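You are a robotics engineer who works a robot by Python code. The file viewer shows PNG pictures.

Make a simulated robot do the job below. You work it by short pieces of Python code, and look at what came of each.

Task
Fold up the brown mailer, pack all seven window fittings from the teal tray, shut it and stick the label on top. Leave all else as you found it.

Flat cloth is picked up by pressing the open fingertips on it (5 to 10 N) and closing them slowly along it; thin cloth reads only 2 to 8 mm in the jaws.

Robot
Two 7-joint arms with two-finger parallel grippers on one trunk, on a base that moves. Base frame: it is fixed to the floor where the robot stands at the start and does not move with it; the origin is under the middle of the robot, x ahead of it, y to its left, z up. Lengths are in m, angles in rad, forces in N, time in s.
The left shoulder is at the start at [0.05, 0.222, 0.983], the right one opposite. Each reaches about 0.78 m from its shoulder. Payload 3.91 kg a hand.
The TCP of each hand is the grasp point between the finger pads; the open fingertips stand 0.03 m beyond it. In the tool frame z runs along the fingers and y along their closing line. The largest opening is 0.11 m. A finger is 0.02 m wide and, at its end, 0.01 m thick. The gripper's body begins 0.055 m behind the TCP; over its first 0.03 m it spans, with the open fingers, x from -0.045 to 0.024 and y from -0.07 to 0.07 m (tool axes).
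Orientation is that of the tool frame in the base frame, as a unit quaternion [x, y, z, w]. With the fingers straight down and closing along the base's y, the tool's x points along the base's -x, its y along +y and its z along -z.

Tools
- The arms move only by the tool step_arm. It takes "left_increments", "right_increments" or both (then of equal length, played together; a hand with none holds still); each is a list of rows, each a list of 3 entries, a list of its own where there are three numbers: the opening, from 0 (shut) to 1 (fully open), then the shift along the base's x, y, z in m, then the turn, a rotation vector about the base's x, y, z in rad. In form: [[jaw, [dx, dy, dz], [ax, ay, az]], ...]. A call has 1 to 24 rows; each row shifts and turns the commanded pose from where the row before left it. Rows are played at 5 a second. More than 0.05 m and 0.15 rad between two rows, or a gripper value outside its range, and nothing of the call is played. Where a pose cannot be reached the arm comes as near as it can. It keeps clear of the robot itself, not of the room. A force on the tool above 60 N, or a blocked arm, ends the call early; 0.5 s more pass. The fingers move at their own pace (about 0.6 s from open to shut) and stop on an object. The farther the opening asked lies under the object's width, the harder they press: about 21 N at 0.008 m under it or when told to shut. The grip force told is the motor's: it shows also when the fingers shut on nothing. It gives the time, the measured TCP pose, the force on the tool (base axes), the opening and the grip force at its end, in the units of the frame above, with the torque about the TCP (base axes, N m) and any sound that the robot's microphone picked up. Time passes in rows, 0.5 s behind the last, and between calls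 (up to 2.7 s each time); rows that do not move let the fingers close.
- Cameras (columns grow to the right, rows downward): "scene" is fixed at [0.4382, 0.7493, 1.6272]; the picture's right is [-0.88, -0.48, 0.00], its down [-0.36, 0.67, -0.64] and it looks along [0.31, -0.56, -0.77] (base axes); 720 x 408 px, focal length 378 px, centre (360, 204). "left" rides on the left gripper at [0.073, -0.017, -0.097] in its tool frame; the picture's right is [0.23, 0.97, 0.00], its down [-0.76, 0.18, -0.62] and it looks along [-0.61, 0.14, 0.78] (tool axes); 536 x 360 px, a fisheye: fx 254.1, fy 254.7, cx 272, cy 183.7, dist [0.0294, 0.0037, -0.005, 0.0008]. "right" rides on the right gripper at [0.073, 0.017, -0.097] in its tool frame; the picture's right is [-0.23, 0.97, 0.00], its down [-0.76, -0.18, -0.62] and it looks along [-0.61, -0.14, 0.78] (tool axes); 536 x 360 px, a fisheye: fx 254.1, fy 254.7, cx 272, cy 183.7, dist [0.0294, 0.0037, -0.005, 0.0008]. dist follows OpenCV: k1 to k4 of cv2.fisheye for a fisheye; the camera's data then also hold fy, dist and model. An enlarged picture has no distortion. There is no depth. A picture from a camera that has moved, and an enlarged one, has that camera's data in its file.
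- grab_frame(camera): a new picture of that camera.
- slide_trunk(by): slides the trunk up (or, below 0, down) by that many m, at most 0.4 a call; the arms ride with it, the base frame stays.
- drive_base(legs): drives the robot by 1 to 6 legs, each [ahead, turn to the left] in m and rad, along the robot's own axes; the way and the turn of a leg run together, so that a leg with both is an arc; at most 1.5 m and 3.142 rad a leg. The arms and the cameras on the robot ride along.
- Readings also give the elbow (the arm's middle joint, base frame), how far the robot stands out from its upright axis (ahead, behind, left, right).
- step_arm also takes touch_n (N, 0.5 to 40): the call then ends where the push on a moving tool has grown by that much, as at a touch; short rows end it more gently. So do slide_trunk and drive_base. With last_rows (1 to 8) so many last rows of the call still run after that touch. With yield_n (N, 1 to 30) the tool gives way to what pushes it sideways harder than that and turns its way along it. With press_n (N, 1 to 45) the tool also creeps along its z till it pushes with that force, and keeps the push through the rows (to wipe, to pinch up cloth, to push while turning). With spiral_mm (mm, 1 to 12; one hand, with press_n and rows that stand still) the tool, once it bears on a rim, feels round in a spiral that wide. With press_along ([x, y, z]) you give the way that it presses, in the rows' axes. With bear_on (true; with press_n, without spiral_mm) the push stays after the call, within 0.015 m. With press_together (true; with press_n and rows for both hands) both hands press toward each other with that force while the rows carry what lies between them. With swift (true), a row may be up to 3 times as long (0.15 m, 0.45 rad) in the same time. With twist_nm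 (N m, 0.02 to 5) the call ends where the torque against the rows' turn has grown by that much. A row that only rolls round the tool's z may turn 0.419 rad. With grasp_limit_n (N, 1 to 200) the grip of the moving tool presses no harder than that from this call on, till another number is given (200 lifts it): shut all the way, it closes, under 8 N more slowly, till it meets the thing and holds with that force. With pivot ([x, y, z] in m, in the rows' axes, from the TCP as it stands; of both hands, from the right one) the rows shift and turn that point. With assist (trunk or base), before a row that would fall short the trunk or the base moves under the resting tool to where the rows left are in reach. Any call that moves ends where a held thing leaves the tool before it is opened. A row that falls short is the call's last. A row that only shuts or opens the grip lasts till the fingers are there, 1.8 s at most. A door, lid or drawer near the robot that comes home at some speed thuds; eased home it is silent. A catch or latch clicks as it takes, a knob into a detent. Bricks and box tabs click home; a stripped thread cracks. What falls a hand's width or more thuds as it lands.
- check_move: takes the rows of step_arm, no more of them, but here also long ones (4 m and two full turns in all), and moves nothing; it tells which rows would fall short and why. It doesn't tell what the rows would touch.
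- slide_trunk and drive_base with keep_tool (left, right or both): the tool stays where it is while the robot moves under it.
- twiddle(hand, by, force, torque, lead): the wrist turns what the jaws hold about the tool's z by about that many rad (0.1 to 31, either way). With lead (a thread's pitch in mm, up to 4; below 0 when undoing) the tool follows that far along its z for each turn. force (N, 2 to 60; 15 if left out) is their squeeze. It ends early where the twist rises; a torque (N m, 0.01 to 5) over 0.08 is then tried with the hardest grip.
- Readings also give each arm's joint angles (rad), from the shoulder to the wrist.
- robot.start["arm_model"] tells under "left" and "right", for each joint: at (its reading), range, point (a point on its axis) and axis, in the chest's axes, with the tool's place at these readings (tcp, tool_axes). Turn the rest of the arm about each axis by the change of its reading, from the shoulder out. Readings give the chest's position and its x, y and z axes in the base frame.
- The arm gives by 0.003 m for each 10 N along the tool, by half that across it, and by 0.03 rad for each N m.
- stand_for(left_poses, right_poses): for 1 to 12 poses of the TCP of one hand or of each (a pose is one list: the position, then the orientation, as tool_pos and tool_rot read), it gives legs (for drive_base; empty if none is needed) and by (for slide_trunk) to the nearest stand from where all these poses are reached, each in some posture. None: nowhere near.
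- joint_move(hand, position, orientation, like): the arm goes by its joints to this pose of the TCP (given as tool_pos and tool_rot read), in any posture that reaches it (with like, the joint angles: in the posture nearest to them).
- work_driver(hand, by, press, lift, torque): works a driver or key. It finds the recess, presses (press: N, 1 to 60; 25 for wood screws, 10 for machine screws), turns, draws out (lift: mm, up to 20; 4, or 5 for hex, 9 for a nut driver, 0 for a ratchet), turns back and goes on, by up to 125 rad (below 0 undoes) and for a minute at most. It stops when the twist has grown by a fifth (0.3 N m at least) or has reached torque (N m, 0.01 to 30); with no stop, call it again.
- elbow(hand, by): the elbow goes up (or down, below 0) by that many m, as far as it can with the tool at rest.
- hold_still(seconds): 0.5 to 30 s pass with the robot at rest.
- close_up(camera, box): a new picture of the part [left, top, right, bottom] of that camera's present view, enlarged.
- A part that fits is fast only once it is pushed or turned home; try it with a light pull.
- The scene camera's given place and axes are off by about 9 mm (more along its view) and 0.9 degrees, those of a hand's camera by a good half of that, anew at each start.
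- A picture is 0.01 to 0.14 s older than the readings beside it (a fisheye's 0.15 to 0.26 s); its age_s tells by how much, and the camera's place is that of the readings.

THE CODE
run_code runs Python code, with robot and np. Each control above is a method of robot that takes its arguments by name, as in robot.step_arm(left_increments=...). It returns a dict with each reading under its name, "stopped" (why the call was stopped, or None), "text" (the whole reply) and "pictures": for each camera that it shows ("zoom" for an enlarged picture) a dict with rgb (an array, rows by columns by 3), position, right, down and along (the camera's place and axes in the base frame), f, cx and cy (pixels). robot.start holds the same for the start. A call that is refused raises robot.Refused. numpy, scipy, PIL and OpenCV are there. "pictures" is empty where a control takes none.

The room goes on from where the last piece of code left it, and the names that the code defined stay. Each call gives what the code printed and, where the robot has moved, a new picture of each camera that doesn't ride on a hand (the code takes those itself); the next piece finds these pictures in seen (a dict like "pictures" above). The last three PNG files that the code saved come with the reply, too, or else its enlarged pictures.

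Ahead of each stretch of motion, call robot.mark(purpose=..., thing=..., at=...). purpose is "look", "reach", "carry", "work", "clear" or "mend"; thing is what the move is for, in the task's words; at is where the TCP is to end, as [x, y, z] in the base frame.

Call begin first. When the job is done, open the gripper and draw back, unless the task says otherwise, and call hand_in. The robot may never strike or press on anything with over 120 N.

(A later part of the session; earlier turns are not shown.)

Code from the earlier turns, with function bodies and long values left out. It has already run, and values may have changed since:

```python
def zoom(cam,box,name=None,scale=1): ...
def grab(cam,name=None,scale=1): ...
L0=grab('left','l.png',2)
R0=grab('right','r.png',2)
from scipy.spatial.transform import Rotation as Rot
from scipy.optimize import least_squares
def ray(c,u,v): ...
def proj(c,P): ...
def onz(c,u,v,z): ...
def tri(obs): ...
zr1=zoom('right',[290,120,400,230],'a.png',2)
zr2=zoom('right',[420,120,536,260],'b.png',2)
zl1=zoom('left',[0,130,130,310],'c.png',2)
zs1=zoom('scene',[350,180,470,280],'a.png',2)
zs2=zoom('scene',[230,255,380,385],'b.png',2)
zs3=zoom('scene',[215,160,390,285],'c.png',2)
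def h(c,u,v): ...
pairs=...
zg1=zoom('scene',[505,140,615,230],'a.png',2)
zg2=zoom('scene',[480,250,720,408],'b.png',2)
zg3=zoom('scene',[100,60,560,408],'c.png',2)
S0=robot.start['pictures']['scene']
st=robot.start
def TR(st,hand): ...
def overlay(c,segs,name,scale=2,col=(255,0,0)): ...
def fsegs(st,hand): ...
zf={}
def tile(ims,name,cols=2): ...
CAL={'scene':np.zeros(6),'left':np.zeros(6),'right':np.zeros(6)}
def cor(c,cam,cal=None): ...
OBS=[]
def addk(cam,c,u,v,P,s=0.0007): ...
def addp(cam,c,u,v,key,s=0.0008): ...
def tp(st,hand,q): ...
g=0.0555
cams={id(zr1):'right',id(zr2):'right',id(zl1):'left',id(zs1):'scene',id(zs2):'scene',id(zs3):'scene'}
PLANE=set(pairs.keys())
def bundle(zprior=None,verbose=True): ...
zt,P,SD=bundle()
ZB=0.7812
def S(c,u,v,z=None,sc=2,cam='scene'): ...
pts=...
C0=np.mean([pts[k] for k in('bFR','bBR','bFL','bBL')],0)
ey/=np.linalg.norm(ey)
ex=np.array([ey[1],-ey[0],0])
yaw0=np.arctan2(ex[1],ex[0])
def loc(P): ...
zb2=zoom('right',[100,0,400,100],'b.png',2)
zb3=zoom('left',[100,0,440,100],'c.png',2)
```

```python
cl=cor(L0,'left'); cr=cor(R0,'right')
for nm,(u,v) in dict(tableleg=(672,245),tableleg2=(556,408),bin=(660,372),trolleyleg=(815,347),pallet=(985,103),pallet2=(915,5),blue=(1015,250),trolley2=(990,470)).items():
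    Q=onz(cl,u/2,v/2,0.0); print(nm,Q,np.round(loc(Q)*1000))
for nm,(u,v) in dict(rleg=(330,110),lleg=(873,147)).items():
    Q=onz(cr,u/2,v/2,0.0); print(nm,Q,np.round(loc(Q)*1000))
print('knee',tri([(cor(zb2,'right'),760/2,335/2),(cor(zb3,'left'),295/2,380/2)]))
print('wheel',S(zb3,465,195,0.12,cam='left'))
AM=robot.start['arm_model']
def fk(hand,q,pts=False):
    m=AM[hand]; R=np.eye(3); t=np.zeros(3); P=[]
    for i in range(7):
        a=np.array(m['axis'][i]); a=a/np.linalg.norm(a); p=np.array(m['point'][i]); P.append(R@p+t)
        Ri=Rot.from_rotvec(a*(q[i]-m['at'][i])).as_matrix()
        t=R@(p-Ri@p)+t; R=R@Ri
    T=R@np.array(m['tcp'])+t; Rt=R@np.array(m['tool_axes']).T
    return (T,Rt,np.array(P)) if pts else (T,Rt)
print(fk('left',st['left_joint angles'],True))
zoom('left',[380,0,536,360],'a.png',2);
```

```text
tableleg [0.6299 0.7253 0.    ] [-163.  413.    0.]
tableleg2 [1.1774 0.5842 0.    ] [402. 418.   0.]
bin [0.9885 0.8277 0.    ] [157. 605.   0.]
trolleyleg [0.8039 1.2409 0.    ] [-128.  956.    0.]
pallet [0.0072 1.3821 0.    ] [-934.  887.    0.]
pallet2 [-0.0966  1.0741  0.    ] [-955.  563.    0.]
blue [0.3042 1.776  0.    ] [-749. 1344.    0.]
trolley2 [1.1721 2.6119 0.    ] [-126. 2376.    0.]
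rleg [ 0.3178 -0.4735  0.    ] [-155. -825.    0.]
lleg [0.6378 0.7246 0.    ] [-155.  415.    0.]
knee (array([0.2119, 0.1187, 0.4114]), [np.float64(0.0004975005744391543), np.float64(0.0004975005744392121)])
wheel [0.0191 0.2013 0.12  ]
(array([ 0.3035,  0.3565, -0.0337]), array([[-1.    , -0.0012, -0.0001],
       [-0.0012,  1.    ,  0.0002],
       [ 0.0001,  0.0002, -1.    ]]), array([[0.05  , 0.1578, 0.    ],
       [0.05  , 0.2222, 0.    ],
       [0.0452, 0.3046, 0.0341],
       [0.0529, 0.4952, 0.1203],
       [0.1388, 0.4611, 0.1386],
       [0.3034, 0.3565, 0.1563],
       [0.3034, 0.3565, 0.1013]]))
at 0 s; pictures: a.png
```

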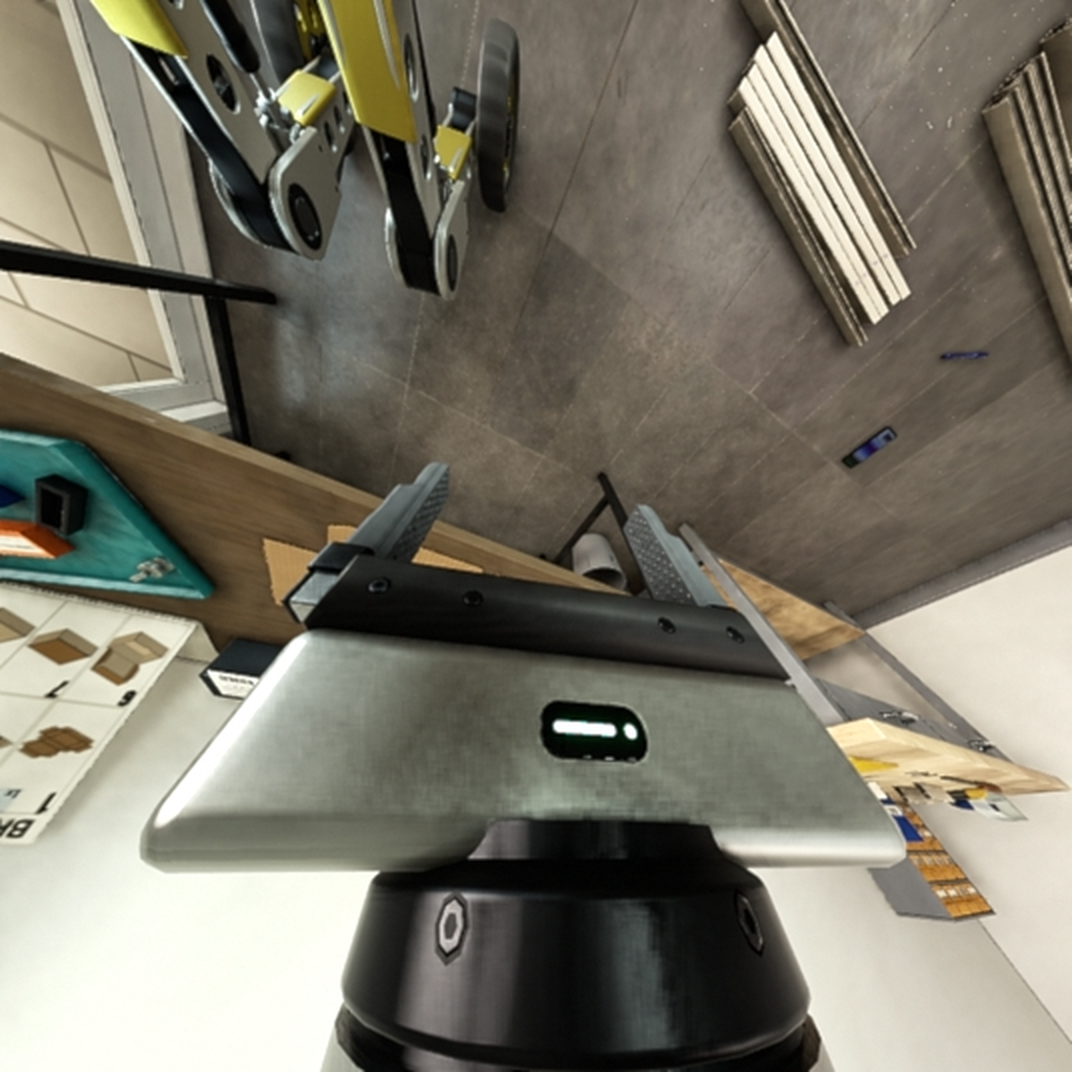

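```python
def Rx(a): return Rot.from_rotvec([a,0,0]).as_matrix()
def Ry(a): return Rot.from_rotvec([0,a,0]).as_matrix()
def Rz(a): return Rot.from_rotvec([0,0,a]).as_matrix()
rad=np.radians
DOWN=np.array([[-1,0,0],[0,1,0],[0,0,-1.]])
def rod(a,t):
    K=np.array([[0,-a[2],a[1]],[a[2],0,-a[0]],[-a[1],a[0],0]]); return np.eye(3)+np.sin(t)*K+(1-np.cos(t))*K@K
_A={hh:(np.array(AM[hh]['axis'])/np.linalg.norm(AM[hh]['axis'],axis=1)[:,None],np.array(AM[hh]['point']),np.array(AM[hh]['at']),np.array(AM[hh]['range'])) for hh in AM}
def fkj(hand,q):
    A,Pn,at,_=_A[hand]; R=np.eye(3); t=np.zeros(3); P=[];W=[]
    for i in range(7):
        P.append(R@Pn[i]+t); W.append(R@A[i]); Ri=rod(A[i],q[i]-at[i]); t=R@(Pn[i]-Ri@Pn[i])+t; R=R@Ri
    T=R@np.array(AM[hand]['tcp'])+t; Rt=R@np.array(AM[hand]['tool_axes']).T; P=np.array(P); W=np.array(W)
    return T,Rt,P,np.vstack([np.cross(W,T-P).T,W.T])
def ik(hand,p,R,q0,it=80):
    q=np.array(q0,float); rg=_A[hand][3]
    for _ in range(it):
        T,Rt,P,J=fkj(hand,q); e=np.r_[p-T,0.2*Rot.from_matrix(R@Rt.T).as_rotvec()]; J=J*np.array([1,1,1,.2,.2,.2])[:,None]
        if np.linalg.norm(e)<2e-4: break
        w=np.ones(7)
        for _2 in range(2):
            Jw=J*w; dq=w*(Jw.T@np.linalg.solve(Jw@Jw.T+1e-4*np.eye(6),e))
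            bad=((q+dq<rg[:,0]+.03)|(q+dq>rg[:,1]-.03)); 
            if not bad.any(): break
            w[bad]=0.05
        q=np.clip(q+dq*min(1,0.3/np.abs(dq).max()),rg[:,0]+.03,rg[:,1]-.03)
    return q,np.linalg.norm(e),P
rng=np.random.default_rng(0)
def iksols(hand,p,R,n=30):
    rg=_A[hand][3]; out=[]
    for _ in range(n):
        q,e,P=ik(hand,p,R,rng.uniform(rg[:,0],rg[:,1]))
        if e<1e-3: out.append((q,P[3]))
    return out
# ---- blank model (box frame, metres, z=0 table) ----
TB=0.003; HZ=0.0015
def panels(a):
    g=lambda k:rad(a.get(k,0)); out={}
    def T(R,p,axis_pt): return R,axis_pt-R@axis_pt
    def comp(A,R,pt): pt=np.array(pt,float); return (A[0]@R, A[0]@(pt-R@pt)+A[1])
    I=(np.eye(3),np.zeros(3))
    def put(n,A,poly): out[n]=np.array([A[0]@np.array([x/1e3,y/1e3,HZ])+A[1] for x,y in poly])
    put('floor',I,[(-91,-137),(91,-137),(91,137),(-91,137)])
    F=comp(I,Ry(g('front')),[-.091,0,HZ]); put('front',F,[(-91,-135.5),(-167,-135.5),(-167,135.5),(-91,135.5)])
    B=comp(I,Ry(-g('back')),[.091,0,HZ]); put('back',B,[(91,-135.5),(169,-135.5),(169,135.5),(91,135.5)])
    Ld=comp(B,Ry(-g('lid')),[.169,0,HZ]); put('lid',Ld,[(169,-128),(342,-128),(342,128),(169,128)])
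    Tk=comp(Ld,Ry(-g('tuck')),[.342,0,HZ]); put('tuck',Tk,[(342,-122.5),(397,-121.5),(409,-114),(413.5,-102),(413.5,102),(409,114),(397,121.5),(342,122.5)])
    for s,n in((1,'L'),(-1,'R')):
        put('earF'+n,comp(F,Rx(s*g('earF'+n)),[0,s*.1355,HZ]),[(-92.5,s*135.5),(-92.5,s*216),(-96,s*220),(-149,s*220),(-161,s*195),(-165,s*135.5)])
        put('earB'+n,comp(B,Rx(s*g('earB'+n)),[0,s*.1355,HZ]),[(92.5,s*135.5),(92.5,s*216),(96,s*220),(149,s*220),(161,s*195),(165,s*135.5)])
        O=comp(I,Rx(s*g('out'+n)),[0,s*.138,HZ]); put('out'+n,O,[(-90.5,s*138),(-90.5,s*217),(90.5,s*217),(90.5,s*138)])
        Tp=comp(O,Rx(s*g('top'+n)),[0,s*.217,HZ]); put('top'+n,Tp,[(-86,s*217),(-86,s*223),(86,s*223),(86,s*217)])
        put('in'+n,comp(Tp,Rx(s*g('in'+n)),[0,s*.223,HZ]),[(-85.5,s*223),(-83.3,s*299),(83.3,s*299),(85.5,s*223)])
        put('dust'+n,comp(Ld,Rx(s*g('dust'+n)),[0,s*.128,HZ]),[(171,s*128),(174.5,s*141),(188,s*160),(214,s*180),(243,s*195.3),(310.6,s*195.3),(335,s*128)])
    return out
def earpose(s,wall,phi,gam,u,v,camup):
    eo=np.array([0,s,0.]); eu=np.array([1,0,0.])
    z=-(np.cos(gam)*eo+np.sin(gam)*eu); x=(np.cos(gam)*eu-np.sin(gam)*eo)*(1 if camup else -1); R=np.array([x,np.cross(z,x),z]).T
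    tip=u*eo+v*eu; Re=Rx(s*phi); Rw=Ry(-wall)
    p=Rw@(Re@(tip-0.03*z)+np.array([0,s*.1355,0]))+np.array([.091,0,HZ]); return p,Rw@Re@R
for d in (0.40,0.35):
  for ch in (1.05,1.15):
    for camup,gam in ((1,0),(1,15),(0,30),(0,40)):
        q=None; res=[]
        for wall,phi in ((0,45),(40,35),(90,0),(120,0)):
            p,R=earpose(1,rad(wall),rad(phi),rad(gam),0.045,0.045,camup)
            s_=iksols('left',p+np.array([d,0,0.778-ch]),R,8); res.append(len(s_))
        print(d,ch,camup,gam,res)
```

```text
0.4 1.05 1 0 [3, 4, 4, 3]
0.4 1.05 1 15 [1, 7, 7, 3]
0.4 1.05 0 30 [0, 4, 4, 8]
0.4 1.05 0 40 [0, 4, 5, 7]
0.4 1.15 1 0 [3, 3, 6, 4]
0.4 1.15 1 15 [5, 6, 5, 4]
0.4 1.15 0 30 [0, 3, 6, 4]
0.4 1.15 0 40 [0, 4, 4, 6]
0.35 1.05 1 0 [4, 6, 3, 4]
0.35 1.05 1 15 [5, 5, 4, 4]
0.35 1.05 0 30 [2, 3, 6, 6]
0.35 1.05 0 40 [0, 4, 5, 5]
0.35 1.15 1 0 [7, 6, 2, 4]
0.35 1.15 1 15 [6, 7, 3, 4]
0.35 1.15 0 30 [3, 4, 6, 5]
0.35 1.15 0 40 [0, 2, 2, 6]
at 0 s; pictures: none, as the robot has not moved
```

```python
from scipy.spatial.transform import Slerp
def interp(p0,R0_,p1,R1,n):
    w=Rot.from_matrix(R1@R0_.T).as_rotvec()
    return [(p0+(p1-p0)*k/n,Rot.from_rotvec(w*k/n).as_matrix()@R0_) for k in range(1,n+1)]
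def iknull(hand,p,R,q):
    rg=_A[hand][3]; mid=rg.mean(1); half=(rg[:,1]-rg[:,0])/2
    q,e,P=ik(hand,p,R,q)
    for _ in range(3):
        J=fkj(hand,q)[3]; N=np.eye(7)-np.linalg.pinv(J)@J; gr=-((q-mid)/half)**5/half
        q,e,P=ik(hand,p,R,q+np.clip(N@gr*0.3,-.05,.05))
    return q,e,P
def track(hand,poses,q,off,show=True):
    T,Rt=fk(hand,q)
    for nm,p,R in poses:
        worst=0
        for pp,RR in interp(T,Rt,p+off,R,8):
            q,e,P=iknull(hand,pp,RR,q); worst=max(worst,e)
        T,Rt=p+off,R
        if show: print(nm,np.round(q,2),'err %.4f/%.4f'%(e,worst),'elbow',np.round(P[3]-off,2),'wrist',np.round(P[5]-off,2))
    return q
for d,ch in ((0.40,1.10),):
  for sg in (-1,1):
    off=np.array([d,0,0.778-ch])
    poses=[('front',np.array([-.112,.09,.03]),Rz(sg*np.pi/2)@DOWN),('front2',np.array([-.03,.09,.095]),Rz(sg*np.pi/2)@DOWN),('earlift',np.array([.125,.165,.03]),Rz(sg*np.pi*0.999)@DOWN)]
    for wall,phi in ((0,45),(40,35),(90,0),(120,0)):
        poses.append((f'w{wall}',)+earpose(1,rad(wall),rad(phi),rad(10),0.045,0.045,1))
    print(sg); track('left',poses,st['left_joint angles'],off)
    poses=[('front',np.array([-.112,-.09,.03]),Rz(sg*np.pi/2)@DOWN),('front2',np.array([-.03,-.09,.095]),Rz(sg*np.pi/2)@DOWN),('earlift',np.array([.125,-.165,.03]),Rz(sg*np.pi*0.999)@DOWN)]
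    for wall,phi in ((0,45),(40,35),(90,0),(120,0)):
        poses.append((f'w{wall}',)+earpose(-1,rad(wall),rad(phi),rad(10),0.045,0.045,1))
    print(sg,'right'); track('right',poses,st['right_joint angles'],off)
```

```text
-1
front [-1.12  2.54  0.81  2.32  1.41 -0.85  0.17] err 0.0644/0.0644 elbow [-0.12  0.38  0.42] wrist [-0.1   0.14  0.26]
front2 [-1.12  2.54  0.99  2.07  1.73 -1.05 -0.18] err 0.0406/0.0596 elbow [-0.12  0.38  0.42] wrist [-0.03  0.13  0.3 ]
earlift [-1.12  2.54  0.73  1.54  1.95 -0.84 -2.33] err 0.1002/0.1002 elbow [-0.12  0.38  0.42] wrist [0.1  0.24 0.28]
w0 [-1.12  2.52  0.71  1.32  2.82 -0.92 -2.97] err 0.1194/0.1194 elbow [-0.12  0.39  0.42] wrist [0.13 0.29 0.31]
w40 [-1.12  2.18  0.7   1.9   2.06 -0.15 -2.97] err 0.0882/0.1151 elbow [-0.18  0.46  0.39] wrist [0.01 0.29 0.24]
w90 [-1.12  2.54  0.13  1.39  0.91  1.28 -2.63] err 0.1080/0.1080 elbow [-0.12  0.39  0.41] wrist [0.07 0.4  0.2 ]
w120 [-1.12  2.41  0.26  1.48  0.75  1.14 -2.97] err 0.1009/0.1059 elbow [-0.14  0.42  0.4 ] wrist [0.06 0.39 0.19]
-1 right
front [ 1.6   0.54 -2.01  2.24 -1.82  1.23  0.17] err 0.0000/0.0002 elbow [-0.08 -0.36  0.32] wrist [-0.11 -0.09  0.22]
front2 [ 1.67  0.57 -1.81  2.01 -1.57  1.37 -0.14] err 0.0000/0.0000 elbow [-0.09 -0.37  0.34] wrist [-0.03 -0.09  0.29]
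earlift [ 1.48  0.51 -1.78  1.31 -1.58  1.31  0.8 ] err 0.0000/0.0000 elbow [-0.08 -0.35  0.29] wrist [ 0.13 -0.16  0.22]
w0 [ 1.25  0.59 -1.4   0.85 -0.96  1.44  0.04] err 0.0000/0.0000 elbow [-0.1  -0.37  0.24] wrist [ 0.17 -0.32  0.19]
w40 [ 0.95  1.   -1.19  1.51 -0.94  0.85 -0.42] err 0.0000/0.0000 elbow [-0.2  -0.46  0.22] wrist [ 0.06 -0.35  0.17]
w90 [ 0.75  0.75 -0.88  1.02 -0.66  1.41 -1.79] err 0.0000/0.0000 elbow [-0.19 -0.41  0.16] wrist [ 0.09 -0.4   0.08]
w120 [ 0.54  0.82 -0.72  1.23 -0.68  1.27 -2.29] err 0.0001/0.0002 elbow [-0.23 -0.43  0.15] wrist [ 0.05 -0.4   0.07]
1
front [-1.12  2.54  0.79  2.24  1.61 -0.82  2.97] err 0.0639/0.0639 elbow [-0.12  0.38  0.42] wrist [-0.08  0.15  0.25]
front2 [-1.12  2.54  0.99  2.07  1.73 -1.05  2.96] err 0.0407/0.0588 elbow [-0.12  0.38  0.42] wrist [-0.03  0.13  0.3 ]
earlift [-1.12  2.54  0.36  1.47  2.82 -0.53  2.97] err 0.1290/0.1290 elbow [-0.12  0.39  0.41] wrist [0.08 0.33 0.21]
w0 [-1.12  2.54  0.67  1.27  2.83 -0.96  2.97] err 0.1187/0.1187 elbow [-0.12  0.38  0.42] wrist [0.14 0.3  0.31]
w40 [-1.12  2.2   0.7   1.7   2.83 -0.48  2.42] err 0.0768/0.1066 elbow [-0.18  0.46  0.39] wrist [0.05 0.33 0.25]
w90 [-1.12  2.09  0.8   1.63  2.83 -0.79  1.24] err 0.1637/0.1637 elbow [-0.2   0.47  0.38] wrist [0.05 0.37 0.28]
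w120 [-1.12  1.99  0.75  1.76  2.83 -0.68  0.72] err 0.1495/0.1615 elbow [-0.22  0.49  0.37] wrist [0.02 0.38 0.25]
1 right
front [ 1.75  0.46 -2.16  2.24 -1.77  1.07 -2.93] err 0.0000/0.0001 elbow [-0.08 -0.34  0.36] wrist [-0.11 -0.09  0.22]
front2 [ 1.95  0.6  -2.1   2.1  -1.63  1.2  -2.97] err 0.0745/0.0745 elbow [-0.11 -0.32  0.47] wrist [-0.04 -0.11  0.29]
earlift [ 2.18  0.1  -2.54  1.51 -2.83 -0.76 -2.97] err 0.3071/0.3071 elbow [-0.1  -0.24  0.48] wrist [ 0.08 -0.08  0.32]
w0 [ 1.34  0.16 -2.54  0.06 -2.83 -1.79 -2.97] err 0.1064/0.2806 elbow [-0.07 -0.26  0.24] wrist [ 0.21 -0.31  0.18]
w40 [ 1.4   0.22 -2.4   0.06 -2.83 -1.89 -2.97] err 0.2683/0.2683 elbow [-0.06 -0.27  0.26] wrist [ 0.21 -0.33  0.21]
w90 [ 1.28  0.22 -2.02  0.06 -2.83 -1.98 -2.97] err 0.4355/0.4355 elbow [-0.07 -0.27  0.23] wrist [ 0.2  -0.33  0.15]
w120 [ 1.36  0.13 -2.45  0.06 -2.83 -1.96 -2.97] err 0.5408/0.5408 elbow [-0.06 -0.25  0.25] wrist [ 0.22 -0.29  0.19]
at 0 s; pictures: none, as the robot has not moved
```

```python
ZT=0.778
BOX={'C':np.array([C0[0],C0[1],ZT]),'yaw':yaw0}
def W(p): return BOX['C']+Rz(BOX['yaw'])@np.array(p,float)
def WR(R): return Rz(BOX['yaw'])@R
def Bx(P): return Rz(-BOX['yaw'])@(np.array(P,float)-BOX['C'])
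goal=W([-0.405,0,0]); x,y,hd=st['robot x, y, heading']
a=np.arctan2(goal[1]-y,goal[0]-x); dist=np.hypot(goal[0]-x,goal[1]-y); print(goal,a,dist)
robot.mark(purpose='reach',thing='brown mailer',at=list(map(float,W([0,0,0.2]))))
r=robot.slide_trunk(by=0.10); print(r['stopped'],r['chest position'])
r=robot.drive_base(legs=[[0,float(a-hd)],[float(dist),0],[0,float(yaw0-a)]]); st=r; print(r['text'])
x,y,hd=st['robot x, y, heading']; print(Bx([x,y,ZT]),hd-yaw0)
```

```text
[0.2895 0.3885 0.778 ] 0.9224643232755556 0.4873629926345123
None [-0.0008, 0.0002, 1.0827]
time_s: 10.0
left_tool_pos: [0.6913, 0.6542, 1.0496]
left_tool_rot: [0.133, 0.991, 0.0, 0.0]
left_ft_force: [0.5, 0.2, 0.3]
left_wrist_torque: [0.0, -0.02, -0.01]
left_finger_gap: 0.1101
left_grasp_force: 0.0
left_joint angles: [0.138, 1.97, 0.213, 2.094, 2.094, -1.662, 0.564]
left_elbow: [0.4851, 0.8512, 1.2057]
right_tool_pos: [0.6349, 0.302, 1.0883]
right_tool_rot: [0.133, 0.991, 0.0, 0.0]
right_ft_force: [-0.2, 0.3, 0.2]
right_wrist_torque: [0.02, 0.02, 0.01]
right_finger_gap: 0.1098
right_grasp_force: 0.0
right_joint angles: [1.939, 0.239, -1.321, 1.702, -1.157, 1.838, -1.574]
right_elbow: [0.5415, 0.0426, 1.1946]
trunk travel left (down, up): [-0.324, 0.158]
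robot x, y, heading: [0.3055, 0.3909, -0.267]
stands out: [0.396, 0.293, 0.568, 0.331]
chest position: [0.3049, 0.3908, 1.0811]
chest axes: [[0.9646, -0.2636, 0.0], [0.2636, 0.9646, -0.0002], [0.0, 0.0002, 1.0]]
[-0.3902  0.0065  0.    ] -0.005919424698697828
at 10 s; pictures: scene
```

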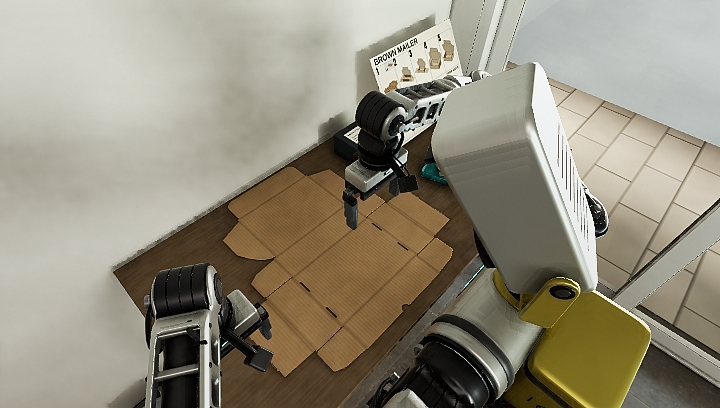

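```python
def zoom_at(cam,P,half=40,base=None):
    b=base or grab(cam); u,v=proj(cor(b,cam),P); H,Wd=b['rgb'].shape[:2]
    hw=half*(720/408 if cam=='scene' else 1)
    u=np.clip(u,hw,Wd-hw); v=np.clip(v,half,H-half)
    return zoom(cam,[float(u-hw),float(v-half),float(u+hw),float(v+half)])
def msegs(a,names=None,dz=0.0):
    S_=[]
    for n,poly in panels(a).items():
        if names and n not in names: continue
        Q=[W(p+[0,0,dz]) for p in poly]; Q.append(Q[0])
        S_.append([Q[i]+(Q[i+1]-Q[i])*t for i in range(len(Q)-1) for t in (0,.25,.5,.75,1)])
    return S_
R1=grab('right'); L1=grab('left')
zr3=zoom('right',[150,30,420,230]); zl3=zoom('left',[0,60,220,240])
overlay(cor(zr3,'right'),msegs({},dz=.0015),'a.png',2.4)
overlay(cor(zl3,'left'),msegs({},dz=.0015),'b.png',2.4)
zs4=zoom('scene',[220,150,460,385])
overlay(cor(zs4,'scene'),msegs({},dz=.0015)+fsegs(st,'right')+fsegs(st,'left'),'c.png',2.4);
```

```text
at 10 s; pictures: a.png, b.png, c.png
```

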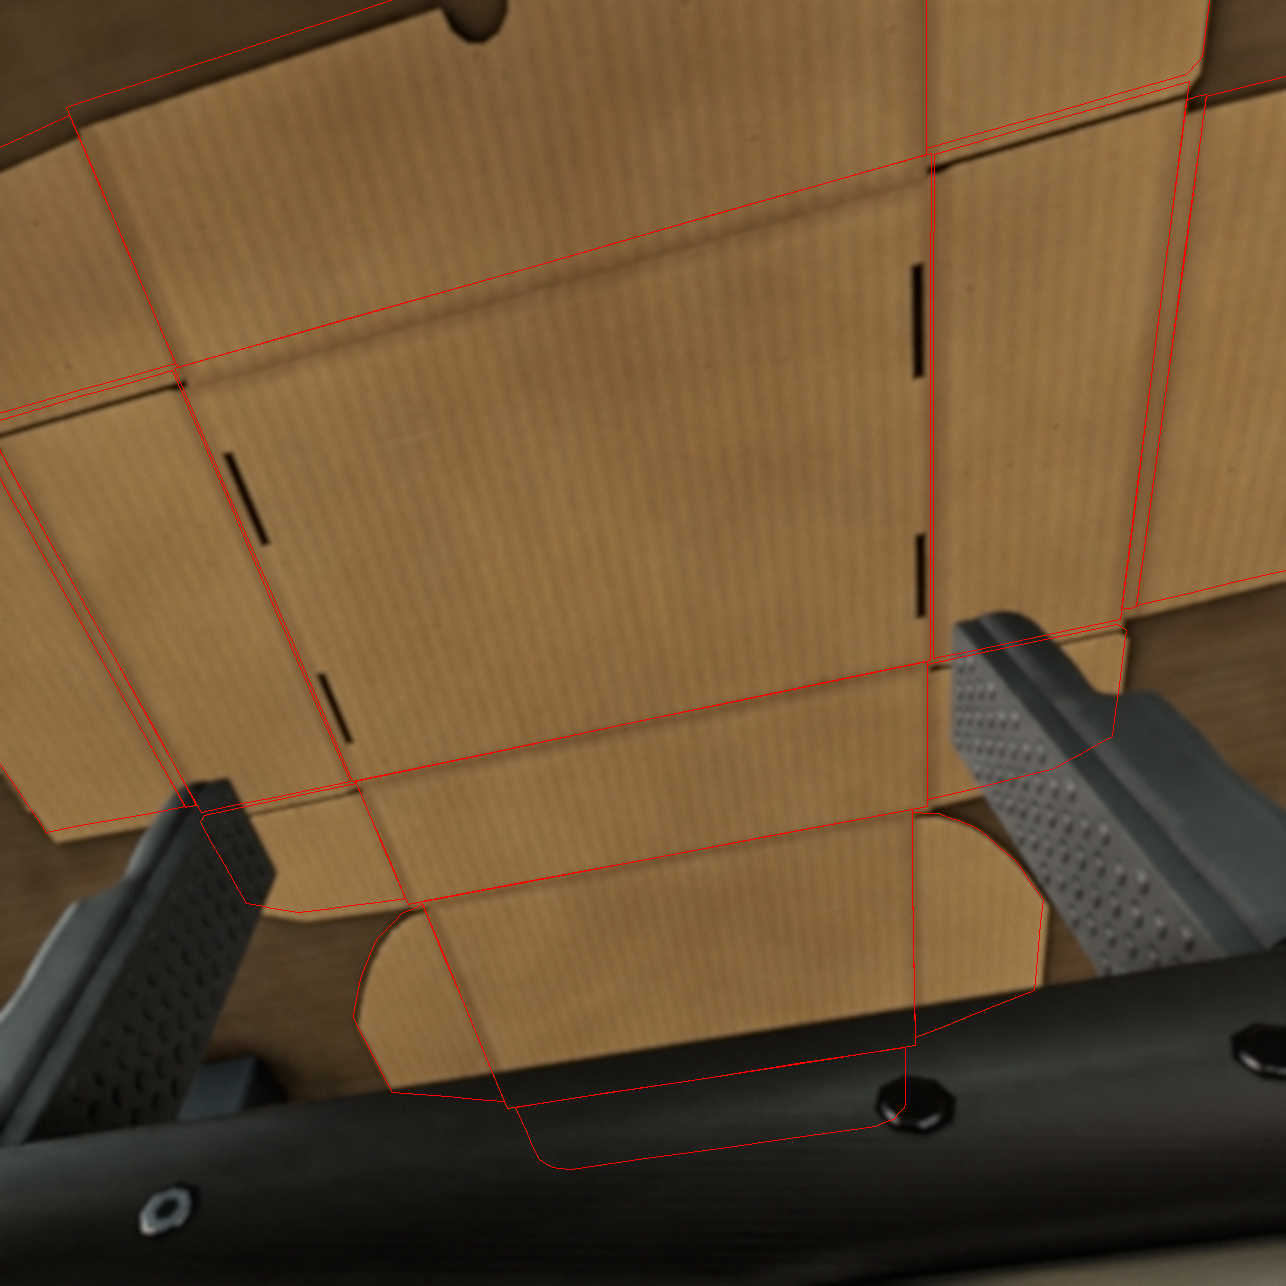

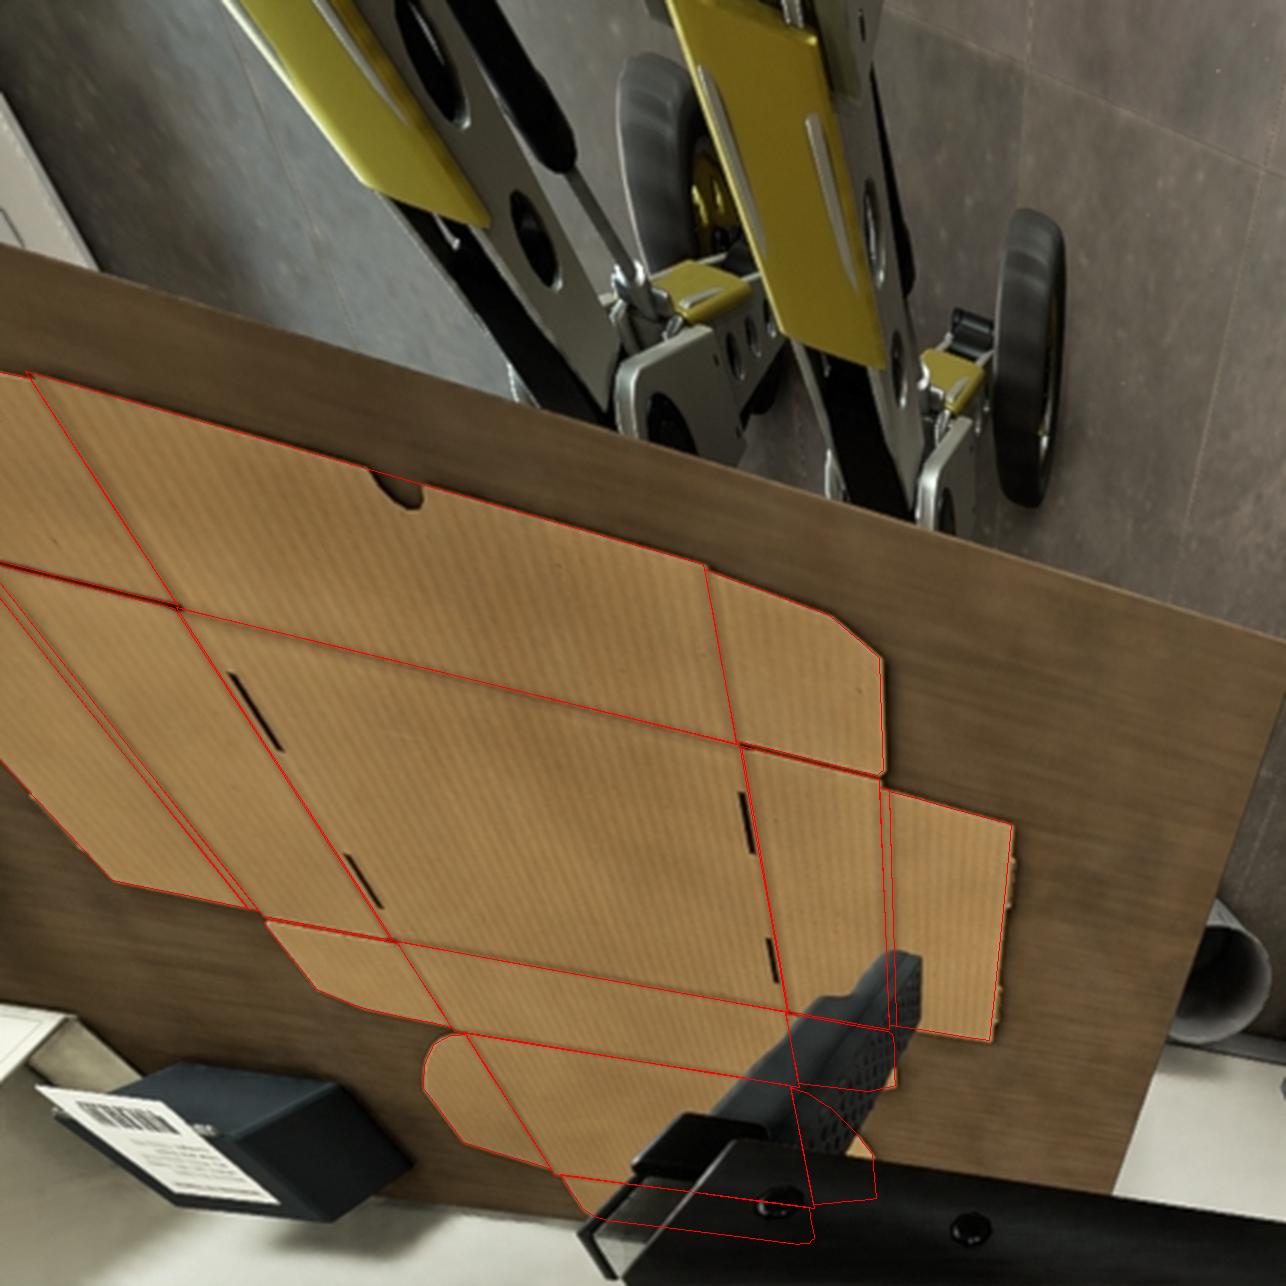

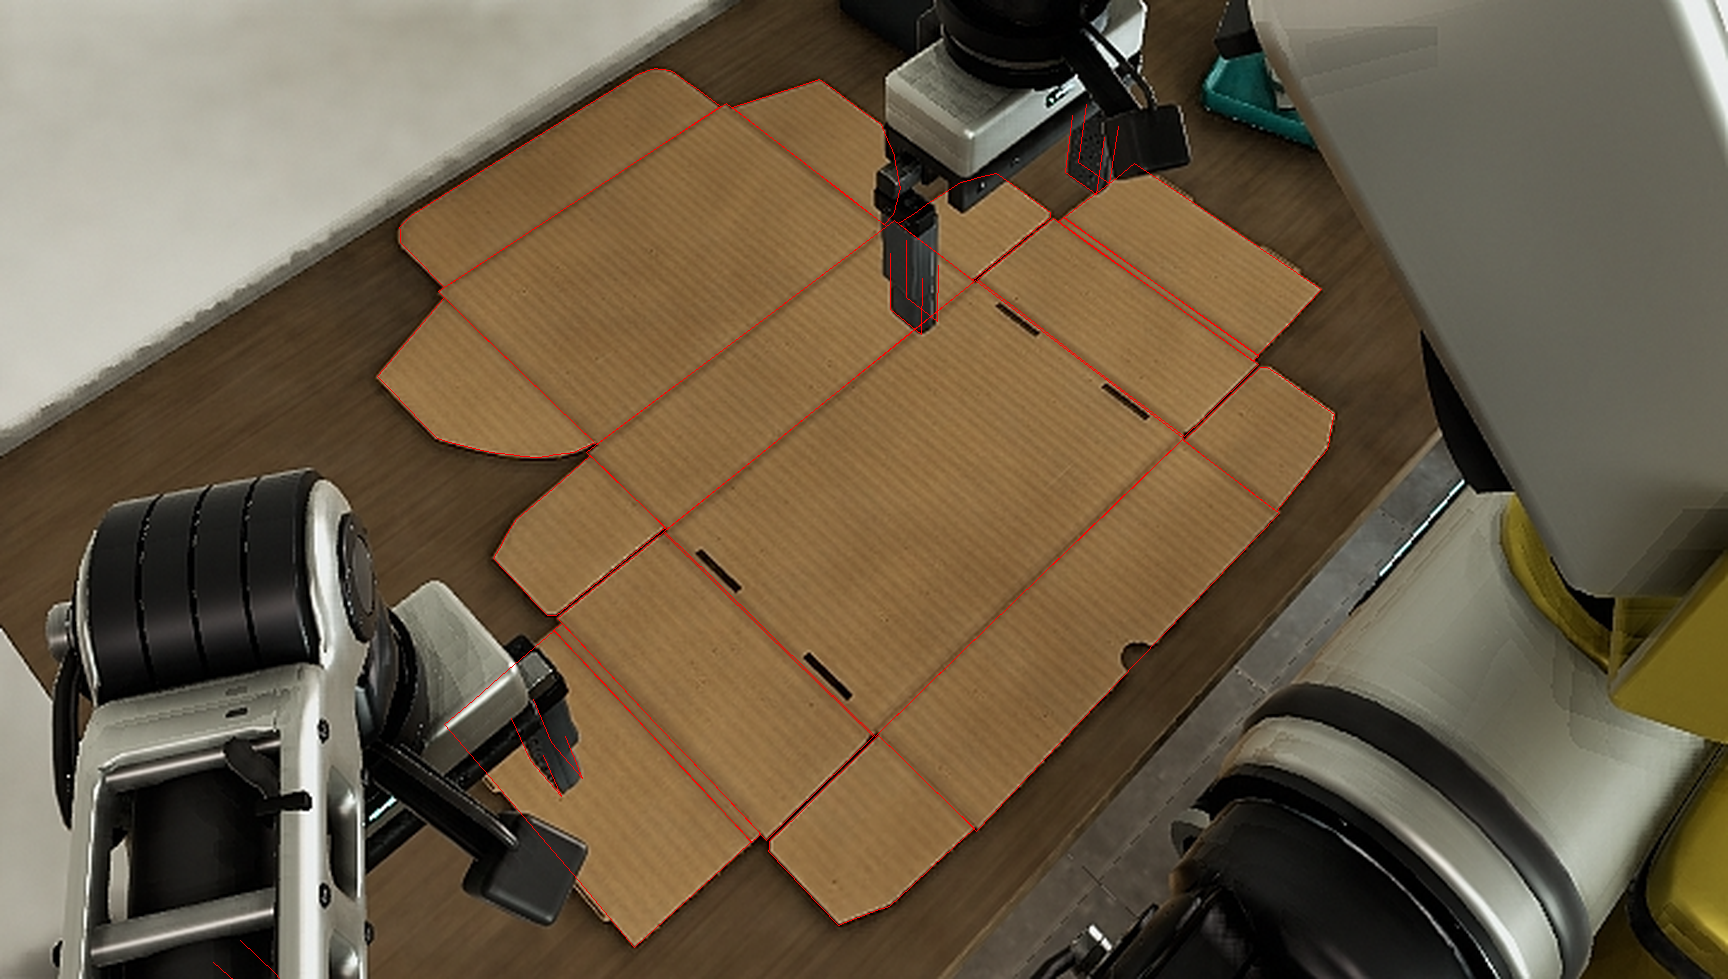

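```python
from scipy import ndimage as ndi
SLOTS={'sFL':[-.047,.1316,.003],'sBL':[.0475,.1316,.003],'sFR':[-.047,-.1318,.003],'sBR':[.0475,-.1318,.003]}
def slotc(c,cam,P,radp=25,thr=0.5):
    u,v=proj(cor(c,cam),P); G=c['rgb'].astype(float).mean(2)
    u0,v0=int(u),int(v); R_=radp*2
    x0,y0=max(u0-R_,0),max(v0-R_,0); sub=G[y0:v0+R_,x0:u0+R_]; bg=np.median(sub)
    lab,n=ndi.label(sub<bg*thr); best=None
    for i in range(1,n+1):
        m=lab==i
        if m.sum()<8: continue
        yy,xx=np.nonzero(m); cu,cv=xx.mean()+x0+.5,yy.mean()+y0+.5; d=np.hypot(cu-u,cv-v)
        if best is None or d<best[0]: best=(d,cu,cv,m.sum())
    return best
for k,p in SLOTS.items():
    for c,cam in ((zr3,'right'),(zl3,'left'),(zs4,'scene')):
        b=slotc(c,cam,W(p)); print(k,cam,np.round(b,1),np.round(Bx(onz(cor(c,cam),b[1],b[2],0.7805))*1000,1)); addp(cam,c,b[1],b[2],k,0.0005)
    PLANE.add(k)
addk('scene',zs4,920/2.4,331/2.4,tp(st,'right',[0.009,0.063,.03]),0.002) if False else None
zt,P,SD=bundle()
for k in P: print(k,np.round(Bx(P[k])*1000,1),SD[k])
```

```text
sFL right [  3.6 382.8 132.4 207. ] [-44.1 132.8   2.5]
sFL left [  1.1 311.4 342.7  69. ] [-47.9 133.    2.5]
sFL scene [  0.1 345.  282.   92. ] [-47.  131.4   2.5]
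sBL right [  4.  384.  240.2 134. ] [ 51.9 133.3   2.5]
sBL left [  0.8 322.  400.3  41. ] [ 47.6 132.8   2.5]
sBL scene [  0.  299.5 237.9  74. ] [ 47.7 131.4   2.5]
sFR right [  5.7 102.6 207.6 131. ] [ -42.3 -130.8    2.5]
sFR left [  1.  106.4 296.4  84. ] [ -48.2 -131.2    2.5]
sFR scene [  0.4 469.3 167.6  58. ] [ -47.2 -132.7    2.5]
sBR right [  4.6 139.7 295.1  77. ] [  52.6 -130.6    2.5]
sBR left [  0.5 151.7 367.4  45. ] [  47.4 -131.6    2.5]
sBR scene [  0.2 424.  133.2  50. ] [  47.9 -132.4    2.5]
{'scene': array([ 0.0103, -0.0103,  0.0034,  0.0105,  0.0022, -0.0193]), 'left': array([-0.0037, -0.0008, -0.0044, -0.0052, -0.0018,  0.0049]), 'right': array([-0.0015,  0.0044, -0.0023,  0.0013, -0.0044, -0.0022])} zt 0.7783340453131778 0.001292675597515724 cost 12.802464053828121
res mm [0.4 0.7 0.5 0.2 0.4 0.2 0.3 0.5 0.6 1.2 0.9 0.2 2.6 0.7 0.2 2.6 0.4 0.4 0.4 0.3 0.3 0.3 0.4 0.4 0.8 0.6 0.2 0.2 0.3 0.3 0.4 0.5 0.  0.3 0.3 0.3 0.2
 0.2 0.4 0.2 0.3 0.1 0.2 0.2]
Lear1 [-146.5  221.5    0.5] [0.0013 0.0013 0.0016]
Lear2 [-158.6  196.6    0. ] [0.0012 0.0013 0.0016]
Lwall_b [ 87.8 302.6  -0.4] [0.0017 0.0014 0.0018]
Lwall_f [-79.7 301.4   0.1] [0.0014 0.0014 0.0017]
Rear_front [-147.  -220.2    0.6] [0.0011 0.001  0.0014]
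Rear_in [ -94.  -220.6    0.5] [0.0012 0.0011 0.0014]
Rwall_front [ -80.4 -299.9   -0.1] [0.0013 0.0011 0.0015]
baseFL [-88.6 136.7   0.6] [0.0012 0.0012 0.0015]
nl [-165.1   11.4    0.5] [0.0011 0.0012 0.0014]
nr [-165.5  -11.7    1.2] [0.0011 0.0011 0.0014]
sBL [ 51.2 133.    0.6] [0.0012 0.001  0.0015]
sBR [  51.3 -132.3    0.2] [0.0012 0.0015 0.0018]
sFL [-44.8 133.1   0.7] [0.001  0.0009 0.0014]
sFR [ -44.2 -132.6   -0.5] [0.001  0.0013 0.0017]
at 10 s; pictures: none, as the robot has not moved
```

```python
def gboxes(hand,gap):
    g=gap/2*1000; B=[]
    for s in(1,-1):
        B+= [('tip',(-10,10),sorted((s*g,s*(g+10))),(12,30)),('fing',(-10.5,10.5),sorted((s*g,s*(g+15))),(-38,12)),('car',(-13,13),sorted((s*(g-1),s*(g+16))),(-55,-38))]
    B+=[('rail',(-24,24),(-58,58),(-70,-55)),('body',(-24,24),(-56,56),(-103,-70)),('blk',(-46,-24),(-22,22),(-118,-78))]
    out=[(n,np.array([(x[0]+x[1]),(y[0]+y[1]),(z[0]+z[1])])/2e3,np.array([x[1]-x[0],y[1]-y[0],z[1]-z[0]])/2e3,np.eye(3)) for n,x,y,z in B]
    for a in (0,30,60):
        out.append(('wr',np.array([0,0,-.170]),np.array([.034,.034,.067]),Rz(rad(a))))
    s=1 if hand=='right' else -1
    Rc=np.array([[-0.23*s,0.97,0],[-0.76,-0.18*s,-0.62],[-0.61,-0.14*s,0.78]]).T; U,_,Vt=np.linalg.svd(Rc); Rc=U@Vt
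    out.append(('cam',np.array([.073,.017*s,-.097])-Rc[:,2]*0.016,np.array([.014,.014,.015]),Rc))
    a=np.array([.04,.009*s,-.125]); b=np.array([.078,.018*s,-.112]); ex_=(b-a)/np.linalg.norm(b-a); ey_=np.cross([0,0,1],ex_); ey_/=np.linalg.norm(ey_)
    out.append(('strut',(a+b)/2,np.array([.022,.007,.007]),np.array([ex_,ey_,np.cross(ex_,ey_)]).T))
    return out
SG=np.array([[i,j,k] for i in(-1,1) for j in(-1,1) for k in(-1,1)]); ED=[(a,b) for a in range(8) for b in range(a+1,8) if np.abs(SG[a]-SG[b]).sum()==2]
def gsegs(hand,p,R,gap):
    S_=[]
    for n,c,hs,Rb in gboxes(hand,gap):
        V=(R@(c+(SG*hs)@Rb.T).T).T+p; S_+=[[V[a],V[b]] for a,b in ED]
    return S_
s0=robot.start
overlay(cor(zg1,'scene'),gsegs('right',*TR(s0,'right'),0.11),'a.png')
z5=zoom('scene',[320,80,440,240]); overlay(cor(z5,'scene'),gsegs('right',*TR(st,'right'),0.11),'b.png',2.4)
z6=zoom('left',[0,130,140,360]); overlay(cor(z6,'left'),gsegs('right',*TR(st,'right'),0.11),'c.png',2);
```

```text
at 10 s; pictures: a.png, b.png, c.png
```

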